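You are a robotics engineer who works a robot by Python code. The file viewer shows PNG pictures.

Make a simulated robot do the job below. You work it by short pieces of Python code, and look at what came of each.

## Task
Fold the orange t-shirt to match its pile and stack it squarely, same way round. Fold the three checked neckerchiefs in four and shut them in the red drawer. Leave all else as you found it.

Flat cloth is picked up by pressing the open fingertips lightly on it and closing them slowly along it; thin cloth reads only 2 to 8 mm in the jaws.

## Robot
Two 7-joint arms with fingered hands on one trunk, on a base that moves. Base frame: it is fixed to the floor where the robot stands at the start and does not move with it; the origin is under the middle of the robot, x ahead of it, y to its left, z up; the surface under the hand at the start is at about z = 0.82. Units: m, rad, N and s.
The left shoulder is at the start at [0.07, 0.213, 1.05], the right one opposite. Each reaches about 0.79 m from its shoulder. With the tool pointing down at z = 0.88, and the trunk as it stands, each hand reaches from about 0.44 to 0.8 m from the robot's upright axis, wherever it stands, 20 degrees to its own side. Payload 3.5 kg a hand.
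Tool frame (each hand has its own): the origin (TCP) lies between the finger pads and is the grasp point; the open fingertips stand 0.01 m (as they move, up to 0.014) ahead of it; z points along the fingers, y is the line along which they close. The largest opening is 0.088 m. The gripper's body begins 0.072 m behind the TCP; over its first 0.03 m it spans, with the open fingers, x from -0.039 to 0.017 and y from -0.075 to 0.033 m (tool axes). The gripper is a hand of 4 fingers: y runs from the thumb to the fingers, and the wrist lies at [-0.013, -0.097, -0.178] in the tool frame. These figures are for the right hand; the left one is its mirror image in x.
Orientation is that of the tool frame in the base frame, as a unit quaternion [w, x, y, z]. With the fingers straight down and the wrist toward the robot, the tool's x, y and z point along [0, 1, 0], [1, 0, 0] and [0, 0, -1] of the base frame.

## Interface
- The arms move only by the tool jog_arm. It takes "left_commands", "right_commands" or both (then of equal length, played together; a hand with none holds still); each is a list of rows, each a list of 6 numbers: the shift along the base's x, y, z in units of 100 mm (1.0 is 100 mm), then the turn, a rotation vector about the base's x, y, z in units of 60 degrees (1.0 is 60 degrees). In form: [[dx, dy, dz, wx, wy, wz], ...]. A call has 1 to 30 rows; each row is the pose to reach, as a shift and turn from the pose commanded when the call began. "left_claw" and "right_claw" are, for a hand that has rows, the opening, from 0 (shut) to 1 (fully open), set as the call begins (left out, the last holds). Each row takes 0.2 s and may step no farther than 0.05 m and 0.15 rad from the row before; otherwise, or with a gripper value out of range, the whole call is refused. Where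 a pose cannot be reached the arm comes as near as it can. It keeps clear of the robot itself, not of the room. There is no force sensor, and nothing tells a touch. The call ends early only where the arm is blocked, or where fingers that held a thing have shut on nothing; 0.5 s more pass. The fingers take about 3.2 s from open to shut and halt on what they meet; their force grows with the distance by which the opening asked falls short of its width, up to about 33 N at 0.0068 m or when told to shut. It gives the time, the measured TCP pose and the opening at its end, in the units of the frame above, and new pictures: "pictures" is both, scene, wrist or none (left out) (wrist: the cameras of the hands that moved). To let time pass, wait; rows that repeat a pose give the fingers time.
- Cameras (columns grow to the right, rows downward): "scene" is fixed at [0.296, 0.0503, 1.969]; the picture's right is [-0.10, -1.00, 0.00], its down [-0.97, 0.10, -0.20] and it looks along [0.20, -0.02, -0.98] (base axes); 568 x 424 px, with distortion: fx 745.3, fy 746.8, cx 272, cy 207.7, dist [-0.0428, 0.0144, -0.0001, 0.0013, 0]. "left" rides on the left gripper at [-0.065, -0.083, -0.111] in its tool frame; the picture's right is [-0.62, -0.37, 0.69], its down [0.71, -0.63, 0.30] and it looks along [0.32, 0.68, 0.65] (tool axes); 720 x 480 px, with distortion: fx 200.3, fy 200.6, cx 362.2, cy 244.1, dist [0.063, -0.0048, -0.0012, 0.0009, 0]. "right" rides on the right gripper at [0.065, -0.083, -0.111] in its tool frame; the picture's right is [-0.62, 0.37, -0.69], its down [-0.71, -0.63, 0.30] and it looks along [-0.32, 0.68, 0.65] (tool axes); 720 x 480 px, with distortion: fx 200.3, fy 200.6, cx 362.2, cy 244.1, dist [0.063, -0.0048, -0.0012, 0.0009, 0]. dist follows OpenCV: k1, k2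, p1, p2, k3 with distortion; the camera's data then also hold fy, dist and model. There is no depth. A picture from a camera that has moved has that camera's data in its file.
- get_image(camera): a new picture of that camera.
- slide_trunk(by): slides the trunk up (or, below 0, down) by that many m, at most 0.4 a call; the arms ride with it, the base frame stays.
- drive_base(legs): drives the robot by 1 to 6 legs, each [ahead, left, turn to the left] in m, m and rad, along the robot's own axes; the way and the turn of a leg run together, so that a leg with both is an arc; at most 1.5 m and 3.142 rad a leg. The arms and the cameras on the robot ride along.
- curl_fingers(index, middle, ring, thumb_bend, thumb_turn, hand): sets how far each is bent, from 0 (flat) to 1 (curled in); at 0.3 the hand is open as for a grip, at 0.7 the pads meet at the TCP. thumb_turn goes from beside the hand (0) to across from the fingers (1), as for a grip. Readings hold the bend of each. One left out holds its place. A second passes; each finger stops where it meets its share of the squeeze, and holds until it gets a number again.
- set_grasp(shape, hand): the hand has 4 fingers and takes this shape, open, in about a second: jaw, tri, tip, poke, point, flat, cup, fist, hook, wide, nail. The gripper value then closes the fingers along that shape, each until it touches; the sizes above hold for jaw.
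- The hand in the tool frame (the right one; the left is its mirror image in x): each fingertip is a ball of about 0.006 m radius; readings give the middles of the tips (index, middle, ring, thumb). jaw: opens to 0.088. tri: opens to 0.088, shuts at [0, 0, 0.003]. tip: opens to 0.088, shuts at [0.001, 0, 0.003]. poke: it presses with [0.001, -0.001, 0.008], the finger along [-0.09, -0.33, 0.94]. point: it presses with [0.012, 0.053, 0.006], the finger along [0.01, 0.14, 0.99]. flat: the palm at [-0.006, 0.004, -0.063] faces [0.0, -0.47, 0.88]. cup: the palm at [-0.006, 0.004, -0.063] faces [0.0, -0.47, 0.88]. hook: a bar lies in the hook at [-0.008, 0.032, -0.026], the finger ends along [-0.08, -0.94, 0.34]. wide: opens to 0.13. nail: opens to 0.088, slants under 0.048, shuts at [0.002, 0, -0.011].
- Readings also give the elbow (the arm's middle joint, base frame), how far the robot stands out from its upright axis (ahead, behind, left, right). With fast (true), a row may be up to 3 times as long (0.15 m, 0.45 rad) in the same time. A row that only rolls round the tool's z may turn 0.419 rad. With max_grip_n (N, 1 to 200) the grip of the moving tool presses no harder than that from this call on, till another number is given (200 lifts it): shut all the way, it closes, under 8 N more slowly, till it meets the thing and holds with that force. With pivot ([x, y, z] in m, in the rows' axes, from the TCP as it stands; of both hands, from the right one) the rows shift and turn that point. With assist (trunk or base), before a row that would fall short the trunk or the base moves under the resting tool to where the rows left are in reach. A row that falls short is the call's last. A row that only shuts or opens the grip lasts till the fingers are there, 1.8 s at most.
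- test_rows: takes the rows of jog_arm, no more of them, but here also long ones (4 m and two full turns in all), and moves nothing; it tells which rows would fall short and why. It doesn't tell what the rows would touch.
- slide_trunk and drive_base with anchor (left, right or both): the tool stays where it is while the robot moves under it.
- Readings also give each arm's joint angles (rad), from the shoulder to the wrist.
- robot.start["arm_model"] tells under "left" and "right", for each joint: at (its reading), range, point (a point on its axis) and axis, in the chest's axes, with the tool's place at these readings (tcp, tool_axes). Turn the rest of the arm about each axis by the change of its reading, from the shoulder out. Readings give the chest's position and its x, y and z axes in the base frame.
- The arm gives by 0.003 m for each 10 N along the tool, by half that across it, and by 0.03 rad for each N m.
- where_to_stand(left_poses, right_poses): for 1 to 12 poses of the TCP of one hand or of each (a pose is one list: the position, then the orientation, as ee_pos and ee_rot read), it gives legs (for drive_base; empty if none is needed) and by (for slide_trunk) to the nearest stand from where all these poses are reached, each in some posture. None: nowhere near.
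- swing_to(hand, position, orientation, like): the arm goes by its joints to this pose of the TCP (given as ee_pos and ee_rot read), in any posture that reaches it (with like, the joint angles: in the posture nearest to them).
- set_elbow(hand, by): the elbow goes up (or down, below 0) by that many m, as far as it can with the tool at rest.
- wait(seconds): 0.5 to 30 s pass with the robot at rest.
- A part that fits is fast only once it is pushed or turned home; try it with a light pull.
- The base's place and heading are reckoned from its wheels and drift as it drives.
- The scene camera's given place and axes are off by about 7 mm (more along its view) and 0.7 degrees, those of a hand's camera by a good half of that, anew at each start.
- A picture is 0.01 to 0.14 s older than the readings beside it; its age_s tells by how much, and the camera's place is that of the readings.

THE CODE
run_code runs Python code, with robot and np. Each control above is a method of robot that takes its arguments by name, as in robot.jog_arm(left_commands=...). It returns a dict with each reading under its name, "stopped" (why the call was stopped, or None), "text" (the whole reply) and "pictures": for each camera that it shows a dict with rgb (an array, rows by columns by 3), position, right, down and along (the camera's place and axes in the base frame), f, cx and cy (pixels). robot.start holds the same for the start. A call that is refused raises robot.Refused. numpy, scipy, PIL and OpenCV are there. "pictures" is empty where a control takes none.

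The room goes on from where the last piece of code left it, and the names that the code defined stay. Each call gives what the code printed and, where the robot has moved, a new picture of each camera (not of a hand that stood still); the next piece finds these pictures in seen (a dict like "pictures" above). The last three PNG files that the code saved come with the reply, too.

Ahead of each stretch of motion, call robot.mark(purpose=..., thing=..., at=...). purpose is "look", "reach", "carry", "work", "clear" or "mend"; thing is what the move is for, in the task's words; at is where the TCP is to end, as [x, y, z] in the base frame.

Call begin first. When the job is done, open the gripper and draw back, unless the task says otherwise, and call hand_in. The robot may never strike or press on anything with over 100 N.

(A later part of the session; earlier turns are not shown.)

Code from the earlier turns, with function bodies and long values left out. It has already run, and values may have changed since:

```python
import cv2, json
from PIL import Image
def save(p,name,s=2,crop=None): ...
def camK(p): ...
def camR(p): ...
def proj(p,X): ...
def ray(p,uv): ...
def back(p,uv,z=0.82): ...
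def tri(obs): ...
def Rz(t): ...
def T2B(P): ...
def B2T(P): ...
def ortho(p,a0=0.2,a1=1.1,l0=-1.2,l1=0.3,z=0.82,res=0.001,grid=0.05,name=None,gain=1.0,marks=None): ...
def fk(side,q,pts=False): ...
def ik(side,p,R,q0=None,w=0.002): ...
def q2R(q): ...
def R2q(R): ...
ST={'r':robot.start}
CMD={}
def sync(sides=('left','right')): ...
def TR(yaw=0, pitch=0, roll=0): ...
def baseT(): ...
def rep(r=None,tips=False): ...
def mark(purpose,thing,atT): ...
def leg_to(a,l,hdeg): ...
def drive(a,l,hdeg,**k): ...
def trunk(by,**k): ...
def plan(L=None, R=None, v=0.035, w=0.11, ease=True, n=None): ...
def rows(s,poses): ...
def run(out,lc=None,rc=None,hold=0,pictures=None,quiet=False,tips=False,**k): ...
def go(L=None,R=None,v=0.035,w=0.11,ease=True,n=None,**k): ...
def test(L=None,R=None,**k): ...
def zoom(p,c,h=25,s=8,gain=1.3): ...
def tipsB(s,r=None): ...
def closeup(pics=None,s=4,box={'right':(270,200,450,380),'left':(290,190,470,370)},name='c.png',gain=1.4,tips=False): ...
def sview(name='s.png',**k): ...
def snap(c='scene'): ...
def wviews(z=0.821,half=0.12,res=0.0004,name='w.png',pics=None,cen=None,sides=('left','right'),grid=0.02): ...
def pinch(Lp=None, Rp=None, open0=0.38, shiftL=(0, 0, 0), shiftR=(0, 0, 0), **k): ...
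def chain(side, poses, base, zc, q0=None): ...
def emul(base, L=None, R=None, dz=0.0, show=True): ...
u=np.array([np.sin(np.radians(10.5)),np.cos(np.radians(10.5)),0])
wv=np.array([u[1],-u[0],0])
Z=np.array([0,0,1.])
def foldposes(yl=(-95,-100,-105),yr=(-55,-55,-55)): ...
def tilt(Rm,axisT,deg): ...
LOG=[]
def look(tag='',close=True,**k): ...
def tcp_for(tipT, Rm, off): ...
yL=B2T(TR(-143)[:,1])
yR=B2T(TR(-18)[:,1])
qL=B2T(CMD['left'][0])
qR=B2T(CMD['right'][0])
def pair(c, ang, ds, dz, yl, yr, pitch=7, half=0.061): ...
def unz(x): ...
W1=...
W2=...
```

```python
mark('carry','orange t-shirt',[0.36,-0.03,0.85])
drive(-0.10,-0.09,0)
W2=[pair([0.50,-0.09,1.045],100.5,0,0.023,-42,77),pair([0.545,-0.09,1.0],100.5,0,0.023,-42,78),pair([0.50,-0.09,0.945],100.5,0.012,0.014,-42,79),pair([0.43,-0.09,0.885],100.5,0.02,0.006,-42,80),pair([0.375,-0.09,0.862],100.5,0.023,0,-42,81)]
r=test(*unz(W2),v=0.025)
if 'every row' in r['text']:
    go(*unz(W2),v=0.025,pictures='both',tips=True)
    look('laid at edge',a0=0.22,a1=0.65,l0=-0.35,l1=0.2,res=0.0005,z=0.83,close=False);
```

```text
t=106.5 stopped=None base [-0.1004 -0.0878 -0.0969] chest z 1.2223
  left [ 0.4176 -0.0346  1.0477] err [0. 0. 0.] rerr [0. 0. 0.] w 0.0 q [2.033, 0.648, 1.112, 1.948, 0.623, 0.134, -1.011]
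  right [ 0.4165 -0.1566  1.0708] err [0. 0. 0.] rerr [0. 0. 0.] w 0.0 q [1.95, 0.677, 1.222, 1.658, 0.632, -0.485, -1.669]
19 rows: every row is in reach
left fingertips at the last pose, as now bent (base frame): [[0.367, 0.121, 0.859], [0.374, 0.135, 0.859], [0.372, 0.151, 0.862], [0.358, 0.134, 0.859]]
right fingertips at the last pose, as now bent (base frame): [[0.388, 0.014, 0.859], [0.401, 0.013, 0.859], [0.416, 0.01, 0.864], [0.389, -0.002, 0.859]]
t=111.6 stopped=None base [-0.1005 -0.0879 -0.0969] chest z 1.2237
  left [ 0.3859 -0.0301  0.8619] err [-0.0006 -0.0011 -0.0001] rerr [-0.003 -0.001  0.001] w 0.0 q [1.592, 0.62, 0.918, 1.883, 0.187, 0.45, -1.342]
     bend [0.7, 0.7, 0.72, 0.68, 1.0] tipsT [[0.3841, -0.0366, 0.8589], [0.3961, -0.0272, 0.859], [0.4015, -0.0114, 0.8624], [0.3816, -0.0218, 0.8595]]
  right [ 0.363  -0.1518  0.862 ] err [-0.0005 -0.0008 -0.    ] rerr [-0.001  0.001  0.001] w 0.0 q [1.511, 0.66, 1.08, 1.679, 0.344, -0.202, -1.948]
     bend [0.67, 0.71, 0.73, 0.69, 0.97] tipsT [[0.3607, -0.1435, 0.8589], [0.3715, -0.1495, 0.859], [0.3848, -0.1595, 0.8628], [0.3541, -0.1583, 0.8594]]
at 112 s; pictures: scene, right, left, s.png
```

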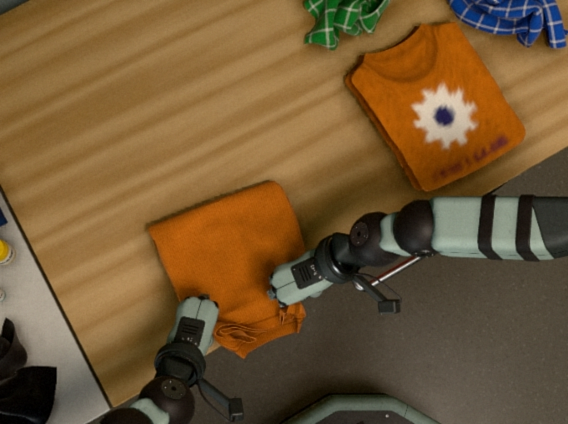

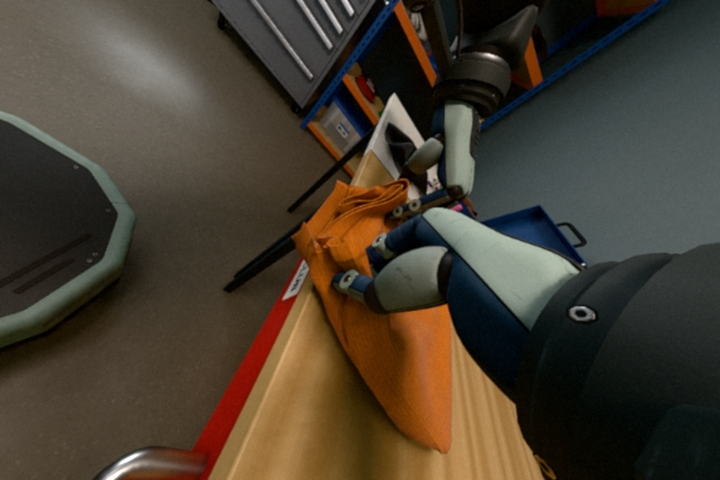

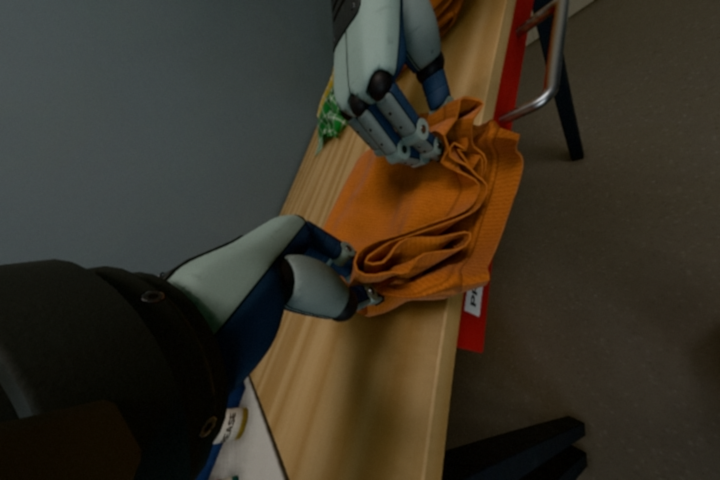

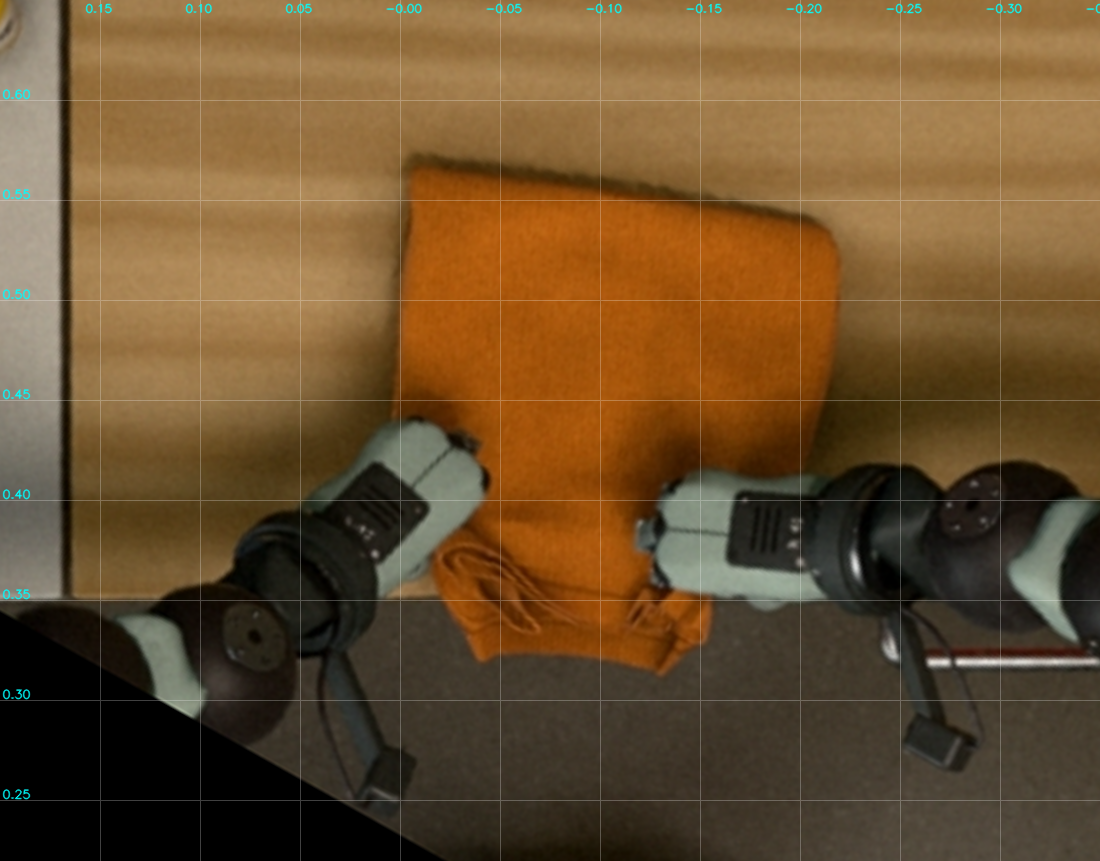

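```python
go([([0.347,-0.029,0.846],TR(-38,7))],[([0.345,-0.153,0.848],TR(84,7))],v=0.015,quiet=True)
mark('clear','orange t-shirt',[0.33,-0.01,0.87])
go([([0.335,-0.018,0.848],None)],[([0.343,-0.171,0.850],None)],n=8,ease=False,lc=0.55,rc=0.55,quiet=True)
go([([0.325,-0.008,0.875],TR(-36,10)),([0.285,0.0,0.885],TR(-30,25))],[([0.335,-0.18,0.878],TR(80,10)),([0.285,-0.185,0.885],TR(50,25))],v=0.03,w=0.14,lc=0.8,rc=0.8,pictures='both',tips=True)
look('released at edge',a0=0.22,a1=0.65,l0=-0.35,l1=0.2,res=0.0005,z=0.83,close=False);
```

```text
t=117.8 stopped=None base [-0.1005 -0.0879 -0.0969] chest z 1.2227
  left [ 0.2849 -0.0017  0.8851] err [-0.0001 -0.0017  0.0001] rerr [-0.002  0.002 -0.001] w 0.0712 q [1.164, 0.881, 0.792, 2.321, -0.953, 0.768, -2.347]
     bend [0.37, 0.38, 0.38, 0.38, 0.98] tipsT [[0.3158, -0.0258, 0.8987], [0.3227, -0.0131, 0.8996], [0.329, -0.0004, 0.9029], [0.2533, 0.017, 0.8648]]
  right [ 0.2844 -0.1866  0.8855] err [-0.0006 -0.0016  0.0005] rerr [ 0.    -0.002  0.003] w 0.0674 q [1.201, 1.115, 1.038, 2.236, -0.291, 0.332, -2.128]
     bend [0.38, 0.38, 0.38, 0.4, 0.99] tipsT [[0.3058, -0.1544, 0.9007], [0.3156, -0.163, 0.9006], [0.3262, -0.1729, 0.9032], [0.2611, -0.215, 0.8657]]
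at 118 s; pictures: scene, right, left, s.png
```

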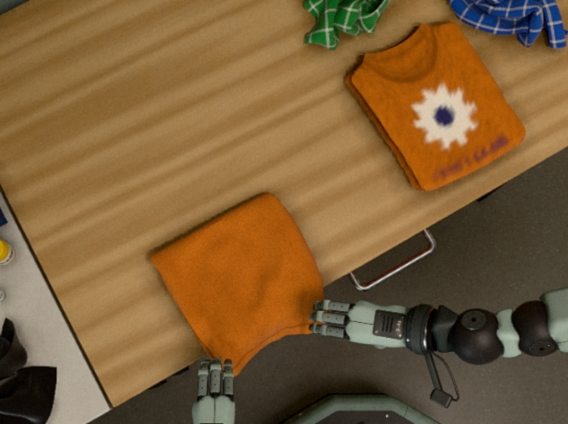

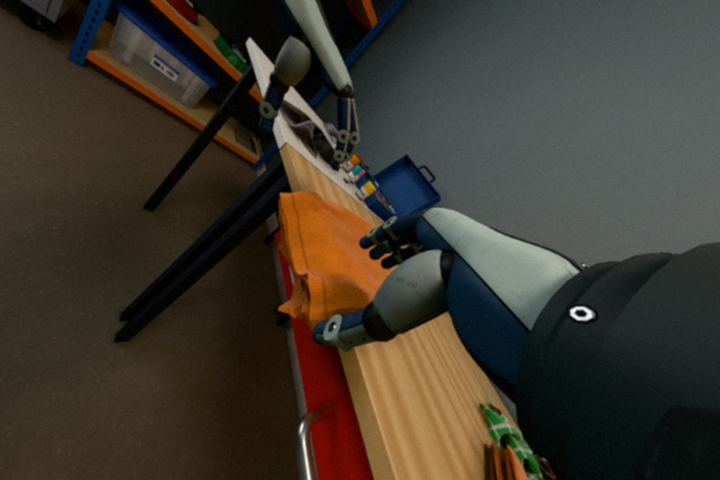

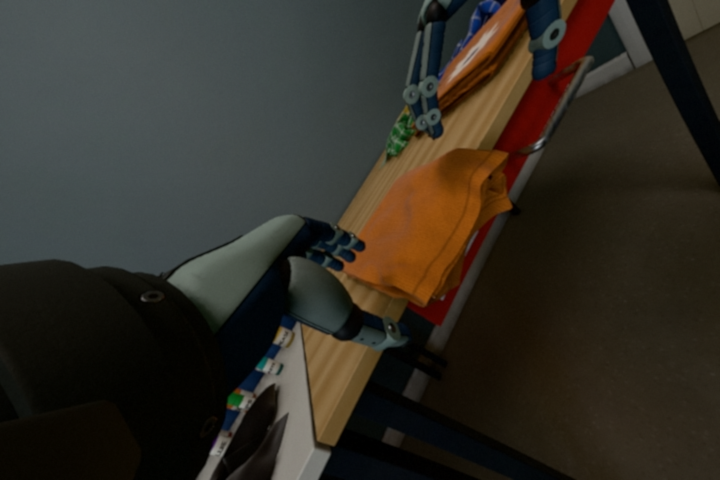

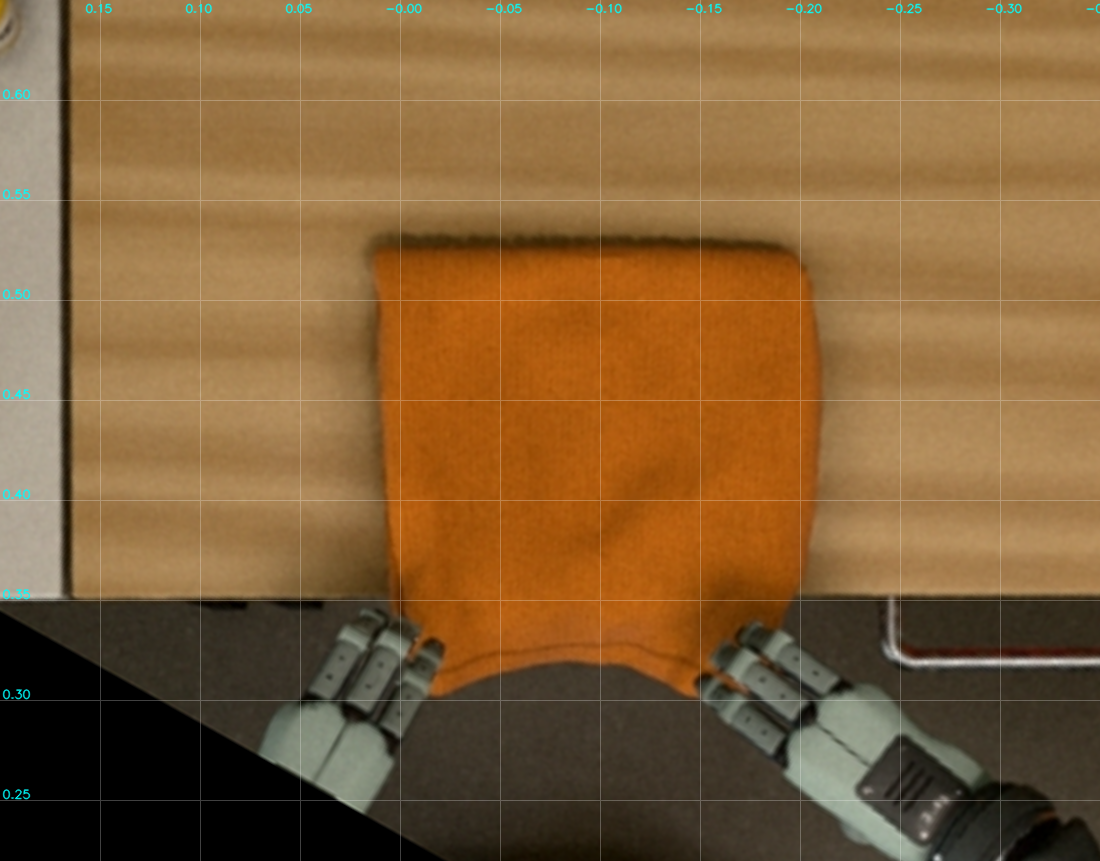

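```python
pc=LOG[-1][1]
def crop(p,box,s=5,gain=1.3,step=10,pts=None):
    x0,y0,x1,y1=box; im=cv2.resize(p['rgb'][y0:y1,x0:x1],None,fx=s,fy=s,interpolation=cv2.INTER_CUBIC); im=np.clip(im*float(gain),0,255).astype(np.uint8)
    if step:
        for x in range(-(-x0//step)*step,x1,step):
            c=int((x-x0+.5)*s); cv2.line(im,(c,0),(c,8),(0,255,255),1)
            if x%(2*step)==0: cv2.putText(im,str(x),(c-12,22),0,0.42,(0,255,255),1,cv2.LINE_AA)
        for y in range(-(-y0//step)*step,y1,step):
            r=int((y-y0+.5)*s); cv2.line(im,(0,r),(8,r),(0,255,255),1)
            if y%(2*step)==0: cv2.putText(im,str(y),(10,r+4),0,0.42,(0,255,255),1,cv2.LINE_AA)
    if pts is not None:
        for uu,vv in proj(p,T2B(pts)): cv2.drawMarker(im,(int((uu-x0+.5)*s),int((vv-y0+.5)*s)),(255,0,255),cv2.MARKER_CROSS,10,1)
    return im
def show(name,*ims):
    h=max(i.shape[0] for i in ims); Image.fromarray(np.hstack([np.pad(i,((0,h-i.shape[0]),(0,0),(0,0))) for i in ims])).save(name)
edge=[[0.353,l,0.82] for l in np.arange(-0.3,0.2,0.05)]
show('c.png',crop(pc['left'],(380,130,540,330),gain=1.8,pts=edge),crop(pc['right'],(250,170,390,370),pts=edge))
print([B2T(pc[s]['position']) for s in ('left','right')])
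```

```text
[array([0.1464, 0.0033, 0.9504]), array([ 0.155 , -0.2394,  0.9519])]
at 118 s; pictures: c.png
```

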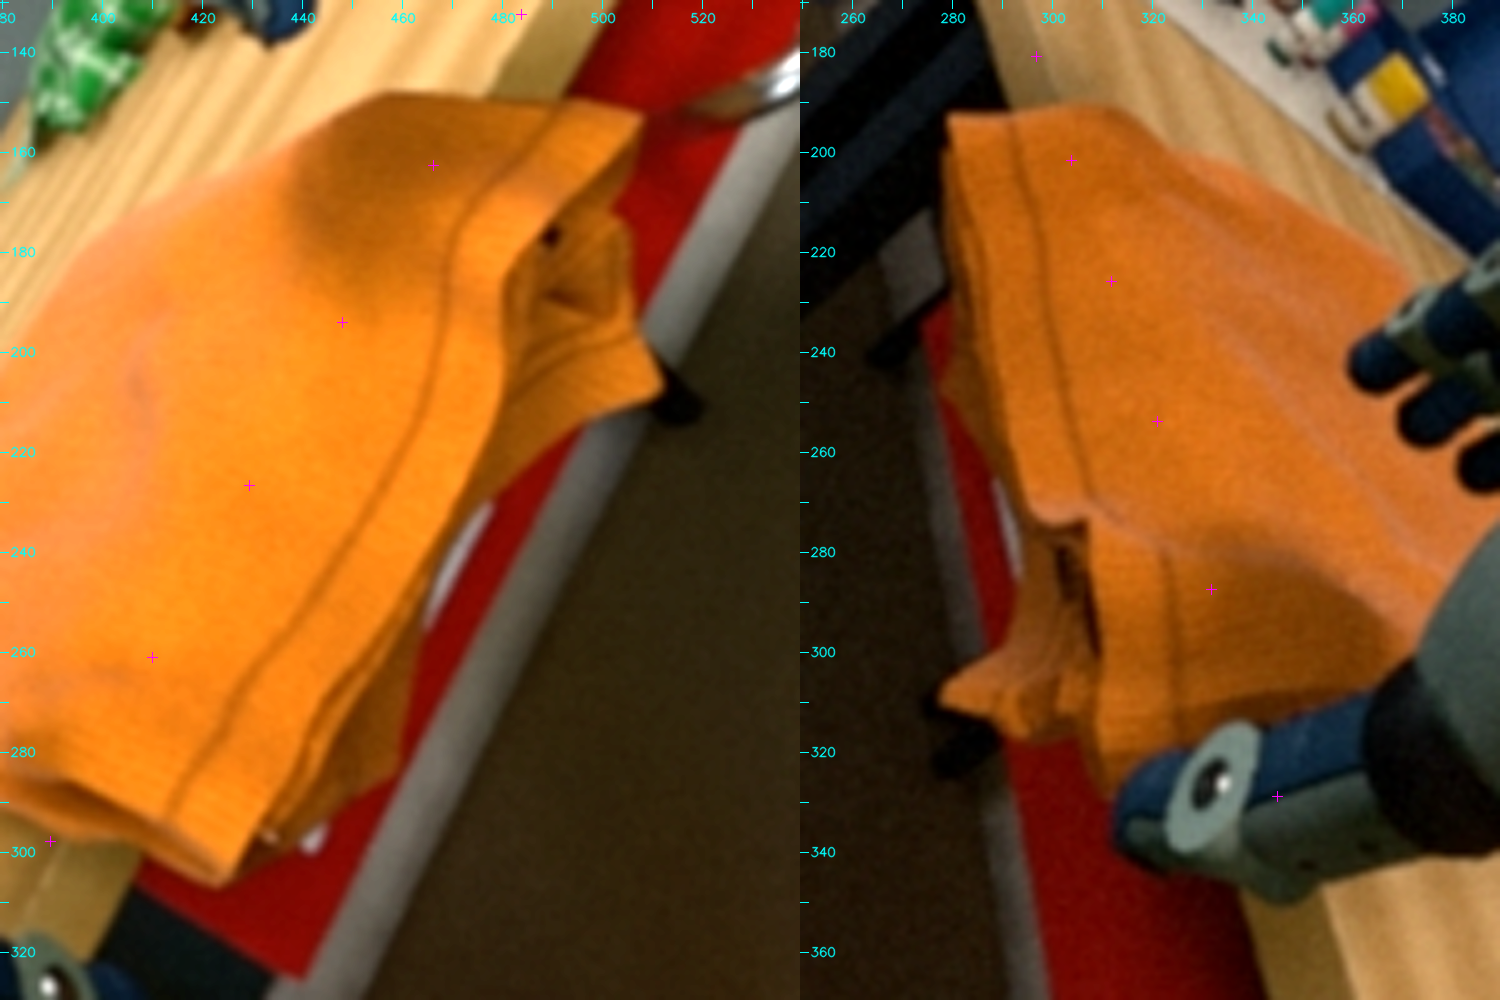

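```python
def tri2(pc,a,b,ca='left',cb='right'):
    X,e=tri([(pc[ca],a),(pc[cb],b)]); return B2T(X),e
print('hem L',tri2(pc,(424,306),(279,193)))
print('hem R',tri2(pc,(508,153),(312,330)))
print('neck R',tri2(pc,(512,206),(277,309)))
print('neck L',tri2(pc,(459,283),(277,247)))
print('shoulder R',tri2(pc,(503,175),(296,317)))
print('drawer BL',tri2(pc,(440,325),(274,233)))
for s,uvs in (('left',[(318,441),(385,305),(478,150),(527,45)]),('right',[(279,148),(291,188),(352,352),(391,475)])):
    print(s,B2T(back(pc[s],uvs,0.818)))
```

```text
hem L (array([ 0.3061, -0.0099,  0.8155]), array([0.0023, 0.0023]))
hem R (array([ 0.3054, -0.1957,  0.8147]), array([0.0024, 0.0024]))
neck R (array([ 0.3068, -0.1562,  0.7743]), array([0.0022, 0.0022]))
neck L (array([ 0.3333, -0.0576,  0.7634]), array([0.0026, 0.0026]))
shoulder R (array([ 0.3066, -0.1766,  0.8017]), array([0.0004, 0.0004]))
drawer BL (array([ 0.3557, -0.0049,  0.7389]), array([0.0033, 0.0033]))
left [[ 0.3474  0.1516  0.818 ]
 [ 0.3571  0.0099  0.818 ]
 [ 0.3471 -0.2192  0.818 ]
 [ 0.3753 -0.4319  0.818 ]]
right [[ 0.336   0.1261  0.818 ]
 [ 0.3349  0.0201  0.818 ]
 [ 0.3556 -0.2231  0.818 ]
 [ 0.357  -0.3132  0.818 ]]
at 118 s; pictures: none, as the robot has not moved
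```

```python
L=[([0.265,-0.02,0.84],TR(-20,52)),([0.285,-0.026,0.806],TR(-14,72)),([0.326,-0.029,0.806],TR(-14,75))]
Rr=[([0.265,-0.183,0.84],TR(26,52)),([0.285,-0.181,0.807],TR(14,72)),([0.326,-0.177,0.808],TR(14,75))]
r=test(L,Rr,v=0.02,w=0.14)
if 'every row' in r['text']:
    mark('reach','orange t-shirt',L[-1][0])
    go(L,Rr,v=0.02,w=0.14,pictures='both',tips=True)
    look('edge grip open',a0=0.1,a1=0.6,l0=-0.35,l1=0.2,res=0.0006,z=0.83);
```

```text
12 rows: every row is in reach
left fingertips at the last pose, as now bent (base frame): [[0.325, 0.101, 0.845], [0.322, 0.115, 0.845], [0.317, 0.128, 0.847], [0.302, 0.102, 0.765]]
right fingertips at the last pose, as now bent (base frame): [[0.377, -0.019, 0.847], [0.386, -0.03, 0.847], [0.392, -0.043, 0.848], [0.363, -0.037, 0.767]]
t=121.3 stopped=None base [-0.1005 -0.0879 -0.0969] chest z 1.2223
  left [ 0.3252 -0.0307  0.806 ] err [-0.0008 -0.0017  0.    ] rerr [-0.001  0.002  0.   ] w 0.0712 q [0.056, 0.187, 1.934, 1.014, -1.312, -0.588, -2.351]
     bend [0.37, 0.38, 0.38, 0.38, 0.98] tipsT [[0.3381, -0.0395, 0.8444], [0.3406, -0.0252, 0.8448], [0.3409, -0.0107, 0.8462], [0.3174, -0.0284, 0.7649]]
  right [ 0.3255 -0.1782  0.8077] err [-0.0005 -0.0012 -0.0003] rerr [ 0.     0.001 -0.003] w 0.0674 q [0.047, 0.258, 1.946, 1.066, -1.307, -0.586, -2.33]
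     bend [0.38, 0.38, 0.38, 0.4, 0.99] tipsT [[0.3373, -0.171, 0.8469], [0.3404, -0.1838, 0.8466], [0.3414, -0.1985, 0.8476], [0.3174, -0.1805, 0.7669]]
at 121 s; pictures: scene, right, left, s.png, c.png
```

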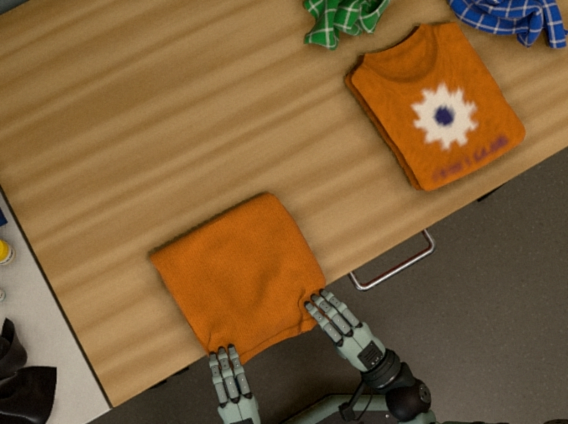

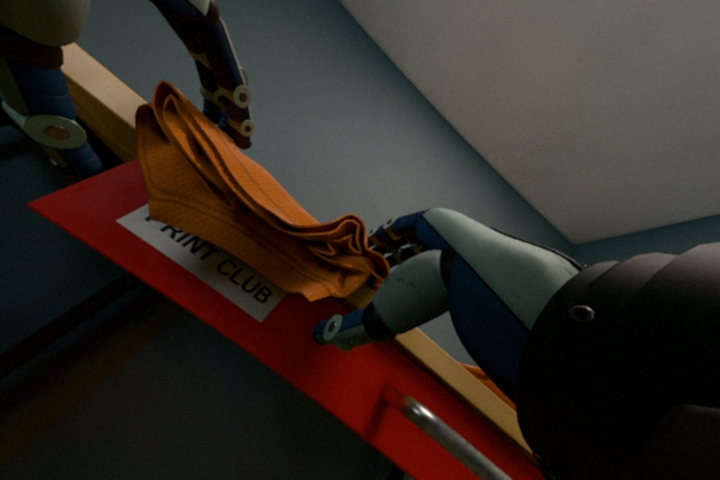

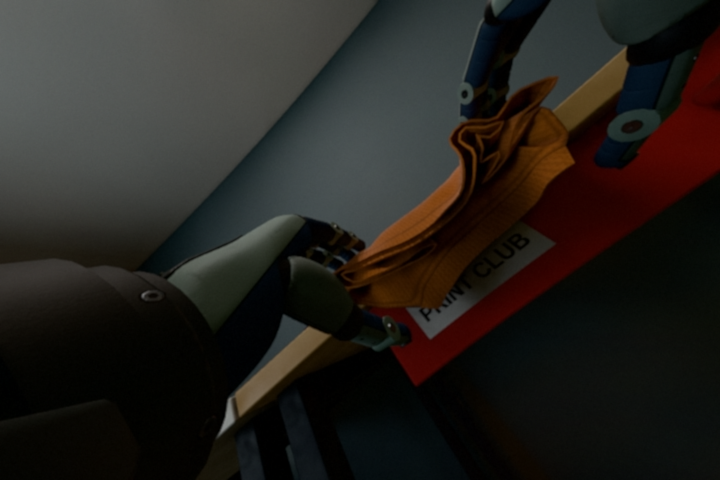

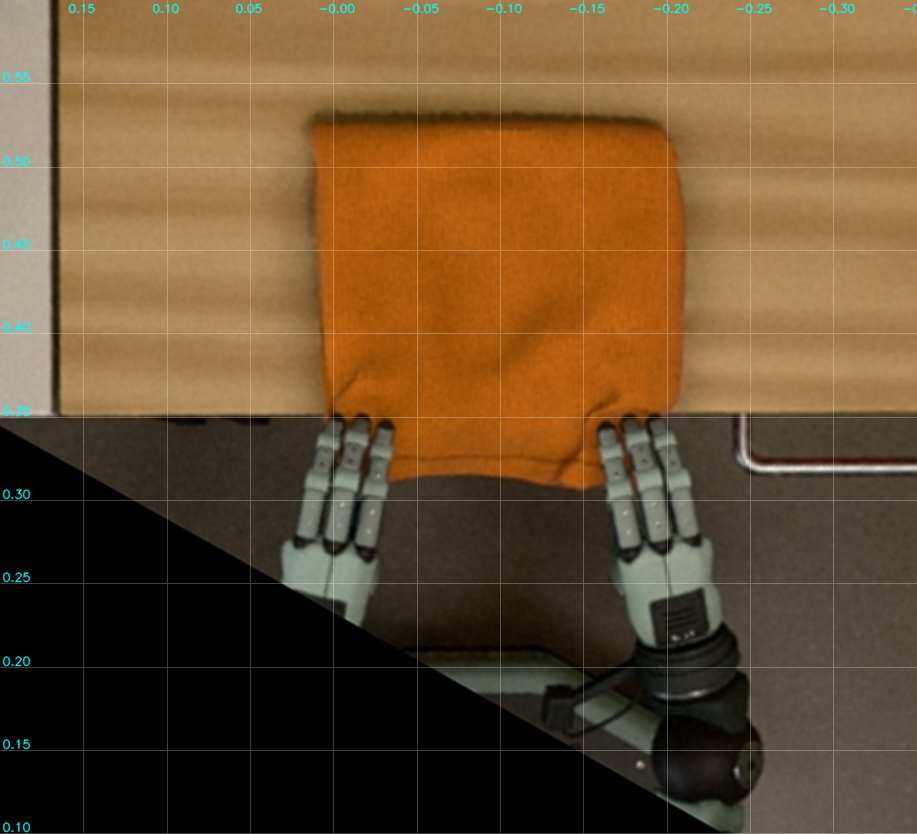

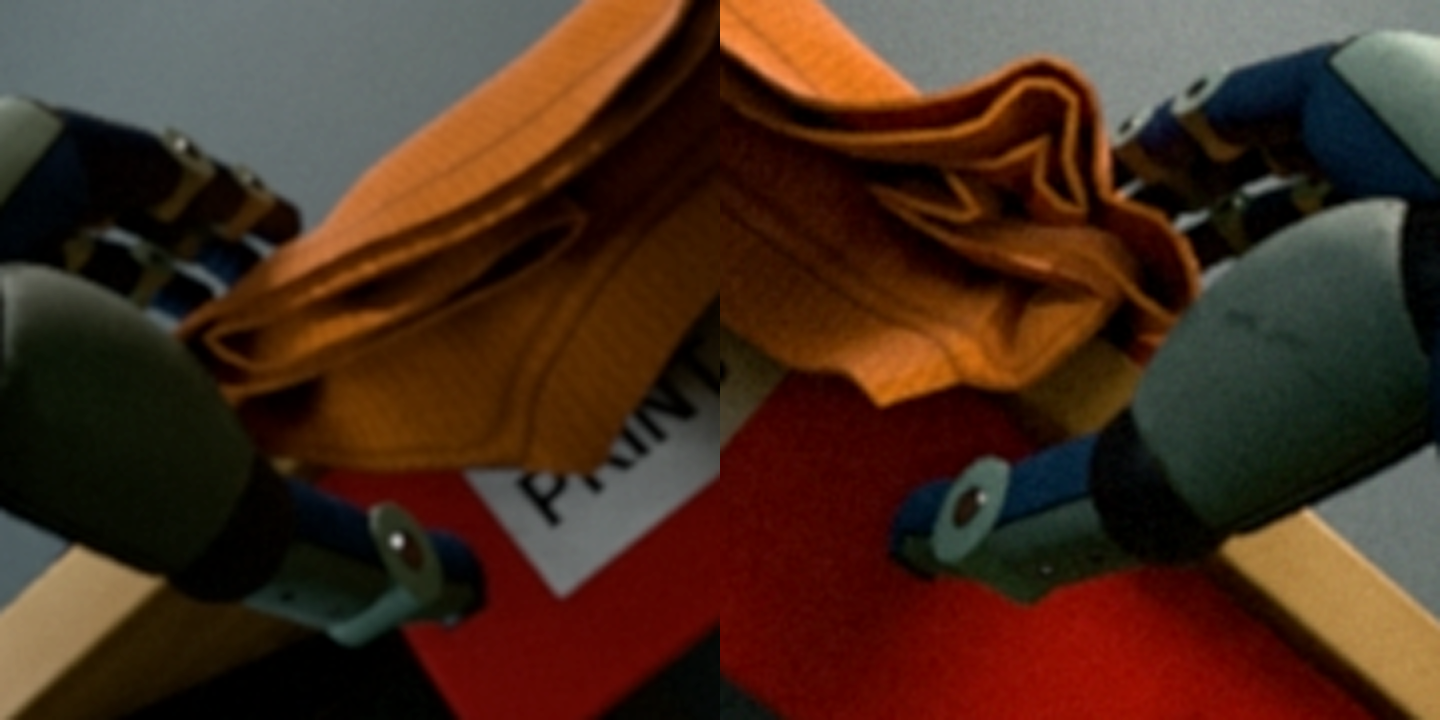

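```python
out=plan([([0.331,-0.031,0.820],None),([0.331,-0.031,0.828],None)],[([0.331,-0.167,0.822],None),([0.331,-0.166,0.830],None)],n=11,ease=False)
run(out,lc=0,rc=0,hold=3,tips=True,pictures='wrist');closeup(ST['r']['pictures'],name='c0.png')
mark('carry','orange t-shirt',[0.45,-0.03,1.1])
L=[([0.338,-0.031,0.87],TR(-15,68)),([0.36,-0.031,0.92],TR(-17,55))]
Rr=[([0.338,-0.166,0.87],TR(15,68)),([0.36,-0.166,0.92],TR(17,55))]
go(L,Rr,v=0.025,pictures='both',tips=True)
look('edge grip lifted',a0=0.1,a1=0.6,l0=-0.35,l1=0.2,res=0.0006,z=0.83);
```

```text
t=124.7 stopped=None base [-0.1005 -0.0879 -0.0969] chest z 1.2228
  left [ 0.3294 -0.0324  0.8292] err [-0.0016 -0.0014  0.0012] rerr [-0.002  0.    -0.001] w 0.0 q [0.056, 0.265, 1.918, 1.204, -1.25, -0.525, -2.473]
     bend [0.69, 0.69, 0.71, 0.7, 1.0] tipsT [[0.332, -0.0393, 0.8324], [0.3378, -0.0259, 0.8344], [0.3359, -0.0102, 0.8294], [0.3284, -0.0322, 0.8166]]
  right [ 0.3303 -0.1673  0.8319] err [-0.0007 -0.0013  0.0019] rerr [ 0.002 -0.007 -0.003] w 0.0 q [0.049, 0.307, 1.936, 1.234, -1.244, -0.534, -2.457]
     bend [0.66, 0.69, 0.72, 0.68, 1.0] tipsT [[0.3337, -0.161, 0.8351], [0.3389, -0.1744, 0.8355], [0.3362, -0.1895, 0.83], [0.3299, -0.1663, 0.8215]]
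t=127.1 stopped=None base [-0.1005 -0.0879 -0.0969] chest z 1.2222
  left [ 0.3598 -0.033   0.9198] err [-0.0002 -0.002  -0.0002] rerr [ 0.    -0.003 -0.002] w 0.0 q [0.232, 0.618, 1.84, 2.004, -0.988, 0.227, -2.847]
     bend [0.69, 0.7, 0.72, 0.69, 1.0] tipsT [[0.3633, -0.0401, 0.9205], [0.3689, -0.0251, 0.921], [0.366, -0.0102, 0.9176], [0.3566, -0.0314, 0.9091]]
  right [ 0.3595 -0.1669  0.9201] err [-0.0005 -0.0009  0.0001] rerr [-0.002 -0.004 -0.005] w 0.0 q [0.218, 0.668, 1.859, 2.023, -0.974, 0.215, -2.817]
     bend [0.67, 0.7, 0.72, 0.68, 1.0] tipsT [[0.3634, -0.1602, 0.9208], [0.3688, -0.175, 0.9207], [0.366, -0.1889, 0.9177], [0.3557, -0.1669, 0.9104]]
at 128 s; pictures: scene, right, left, c0.png, s.png, c.png
```

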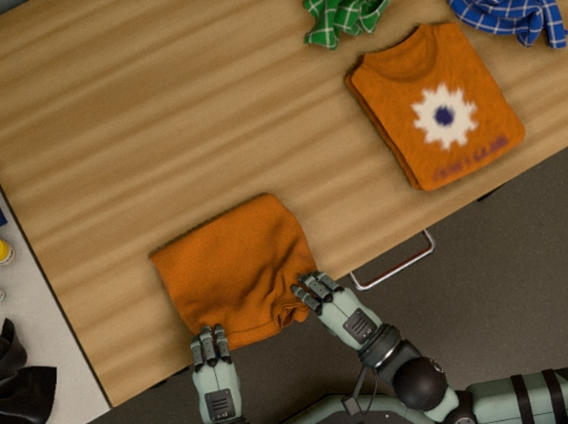

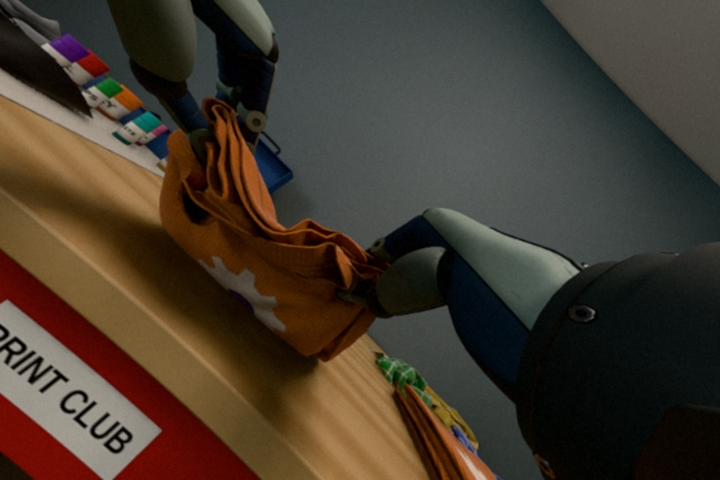

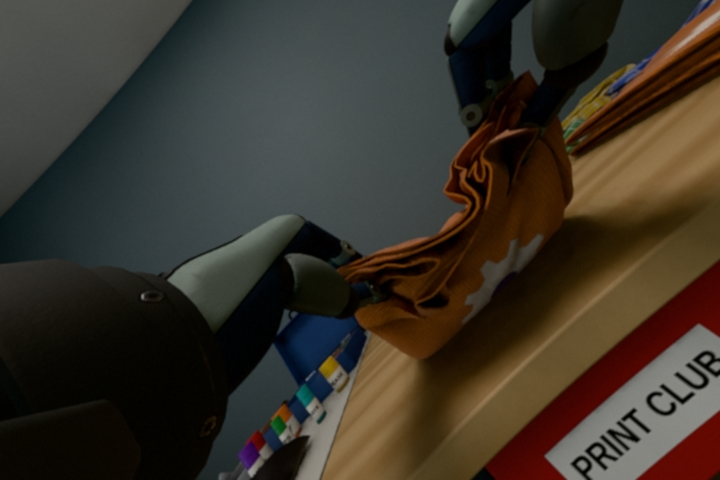

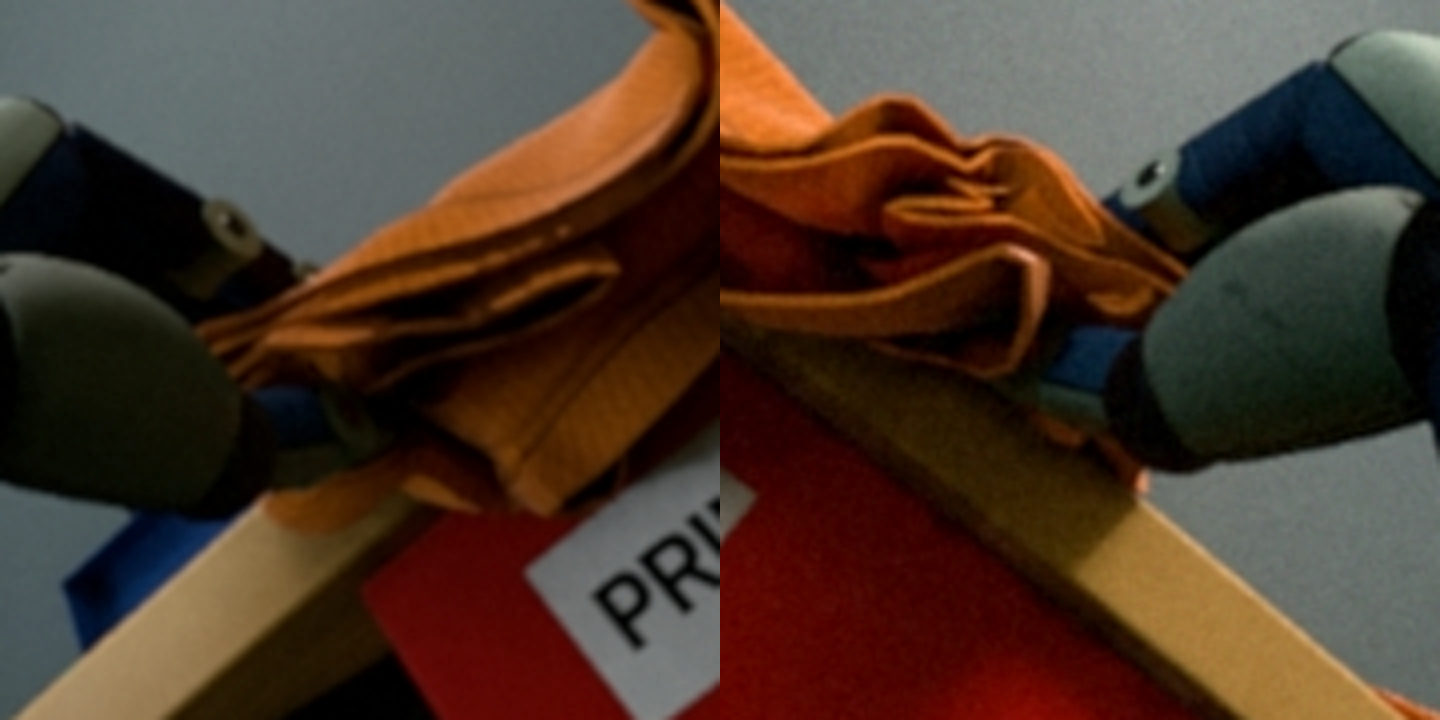

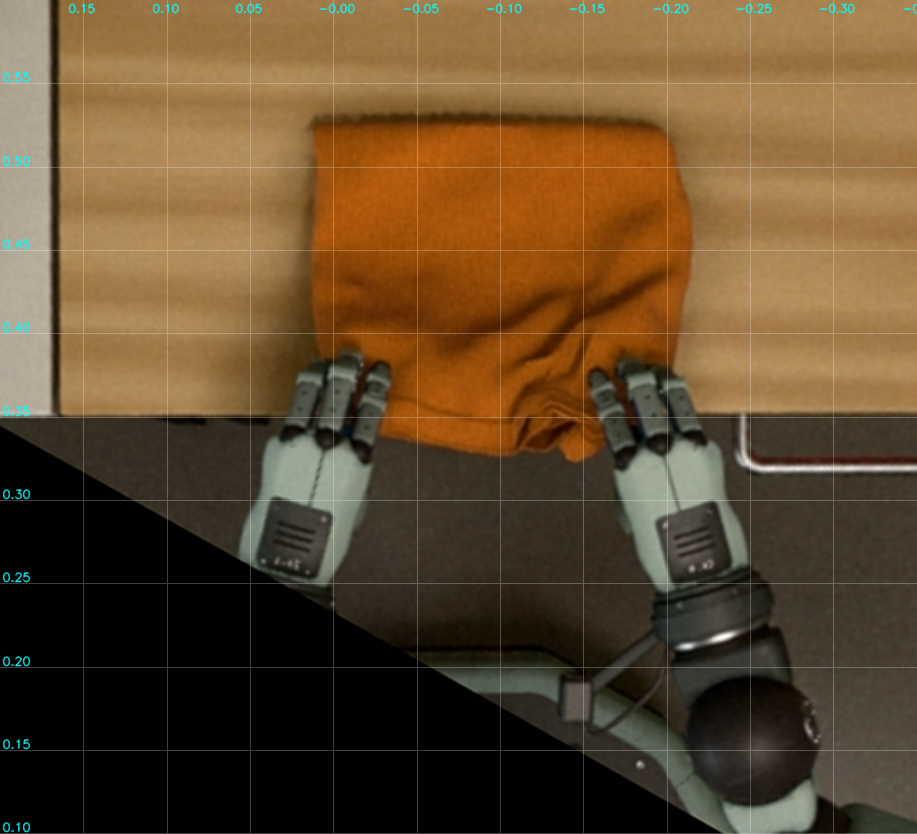

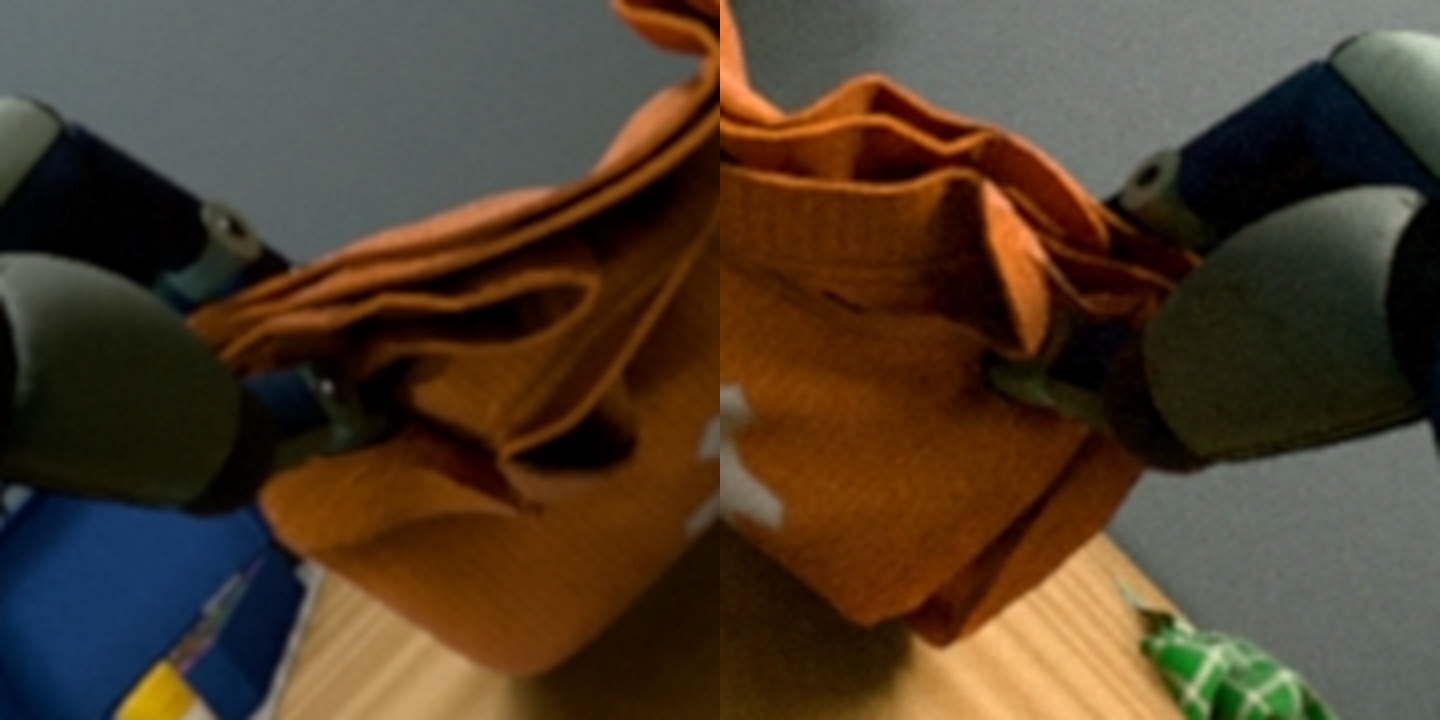

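```python
def sym(a,lc,z,half,toe,pitch):
    Rp=lambda y: tilt(TR(y),np.array([0,1.,0]),-pitch)
    return ([a,lc+half,z],Rp(-toe)),([a,lc-half,z],Rp(toe))
def sym2(a,lc,z,half,toe,pitch):
    return ([a,lc+half,z],TR(-toe,pitch)),([a,lc-half,z],TR(toe,pitch))
W1=[sym2(0.41,-0.099,1.01,0.070,20,35),sym2(0.42,-0.099,1.10,0.072,22,15)]
test(*unz(W1))
for a0 in (0.0,0.04,0.08):
    W2=[sym2(a0+0.52,-0.5,1.10,0.072,22,15),sym2(0.395,-0.5,1.08,0.072,22,5),sym2(0.40,-0.5,1.05,0.072,22,0),sym(0.47,-0.5,1.0,0.072,22,-15),sym(0.55,-0.5,0.93,0.072,22,-32),sym(0.595,-0.5,0.885,0.072,22,-45),sym(0.64,-0.5,0.90,0.072,22,-45)]
    emul((a0,-0.5,0),*unz(W2))
```

```text
8 rows: every row is in reach
left fingertips at the last pose, as now bent (base frame): [[0.401, 0.138, 1.097], [0.4, 0.153, 1.097], [0.393, 0.166, 1.1], [0.387, 0.143, 1.095]]
right fingertips at the last pose, as now bent (base frame): [[0.452, 0.02, 1.097], [0.464, 0.009, 1.096], [0.469, -0.005, 1.099], [0.446, 0.006, 1.095]]
(0.0, -0.5, 0) left hand would fall short: row 6, 7 (row 6: the arm is stretched; short by 0.018 m and 0.07 rad; no clear posture reaches the last pose from here; it does with the base 0.1 m ahead and 0.0 to the left and the trunk moved by -0.15; with assist the robot looks for a place from which the rows are in reach)
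right hand would fall short: row 6, 7 (row 6: the arm is stretched; short by 0.018 m and 0.052 rad; no clear posture reaches the last pose from here; it does with the base 0.1 m ahead and 0.0 to the left and the trunk moved by -0.15; with assist the robot looks for a place from which the rows are in reach)
(0.04, -0.5, 0) left hand would fall short: row 2, 3, 7 (row 2: joint 4, 5 at its end (1 is at the shoulder); short by 0.041 m and 0.035 rad; no clear posture reaches the last pose from here; it does with the base 0.1 m ahead and 0.0 to the left; it does with the tool turned by [0.332, -0.384, -0.14] rad about the base axes; with assist the robot looks for a place from which the rows are in reach)
right hand would fall short: row 2, 3, 7 (row 2: joint 4, 5 at its end (1 is at the shoulder); short by 0.039 m and 0.035 rad; no clear posture reaches the last pose from here; it does with the base 0.1 m ahead and 0.0 to the left; it does with the tool turned by [0.332, -0.384, -0.14] rad about the base axes; with assist the robot looks for a place from which the rows are in reach)
(0.08, -0.5, 0) left hand would fall short: row 2, 3 (row 2: joint 4, 5 at its end (1 is at the shoulder); short by 0.086 m and 0.07 rad; another posture of the arm reaches the last pose; with assist the robot looks for a place from which the rows are in reach)
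right hand would fall short: row 2, 3 (row 2: joint 4, 5 at its end (1 is at the shoulder); short by 0.084 m and 0.07 rad; another posture of the arm reaches the last pose; with assist the robot looks for a place from which the rows are in reach)
at 129 s; pictures: scene
```

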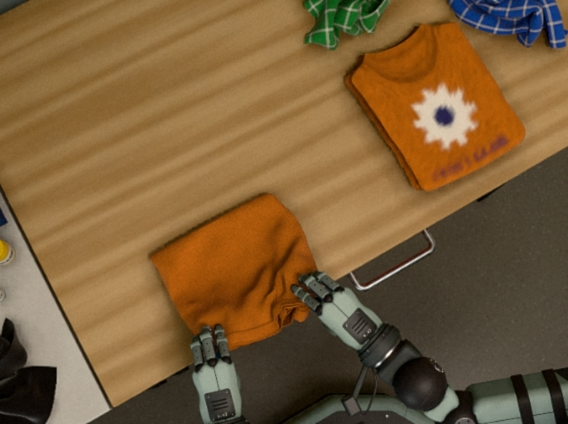

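```python
W1=[sym2(0.41,-0.099,1.01,0.070,20,32),sym(0.42,-0.099,1.10,0.072,25,0)]
go(*unz(W1),v=0.028,w=0.12,pictures='both',tips=True)
look('hanging2',close=False);
for a0 in (0.03,0.06):
  for dz in (0,-0.1):
    W2=[sym(a0+0.52,-0.5,1.10+dz*0,0.072,25,0),sym(0.395,-0.5,1.08,0.072,25,-15),sym(0.40,-0.5,1.05,0.072,25,-18),sym(0.47,-0.5,1.0,0.072,25,-25),sym(0.55,-0.5,0.93,0.072,25,-35),sym(0.595,-0.5,0.885,0.072,25,-42),sym(0.635,-0.5,0.90,0.072,25,-36)]
    print(dz,end=' ');emul((a0,-0.5,0),*unz(W2),dz=dz)
```

```text
t=132.1 stopped=None base [-0.1005 -0.0879 -0.0969] chest z 1.2227
  left [ 0.4199 -0.0285  1.1003] err [-0.0001 -0.0015  0.0003] rerr [-0.007 -0.005 -0.005] w 0.0 q [1.705, 0.531, 1.868, 1.806, 1.45, 0.286, -0.77]
     bend [0.7, 0.71, 0.72, 0.69, 1.0] tipsT [[0.4202, -0.0347, 1.0956], [0.4261, -0.0221, 1.0969], [0.4279, -0.0062, 1.0996], [0.4105, -0.0256, 1.0971]]
  right [ 0.4205 -0.1717  1.1002] err [ 0.0005 -0.0007  0.0002] rerr [-0.001 -0.007 -0.003] w 0.0 q [1.688, 0.571, 1.894, 1.819, 1.466, 0.284, -0.803]
     bend [0.69, 0.71, 0.72, 0.68, 1.0] tipsT [[0.4207, -0.1649, 1.0953], [0.4266, -0.1788, 1.0963], [0.4275, -0.1941, 1.1003], [0.4096, -0.1742, 1.0977]]
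0 (0.03, -0.5, 0) right hand would fall short: row 7 (row 7: the arm is stretched; short by 0.007 m and 0.017 rad; the last pose is in reach with the trunk moved by -0.05 m; with assist the robot looks for a place from which the rows are in reach)
-0.1 (0.03, -0.5, 0) every row is in reach
0 (0.06, -0.5, 0) every row is in reach
-0.1 (0.06, -0.5, 0) every row is in reach
at 132 s; pictures: scene, right, left, s.png
```

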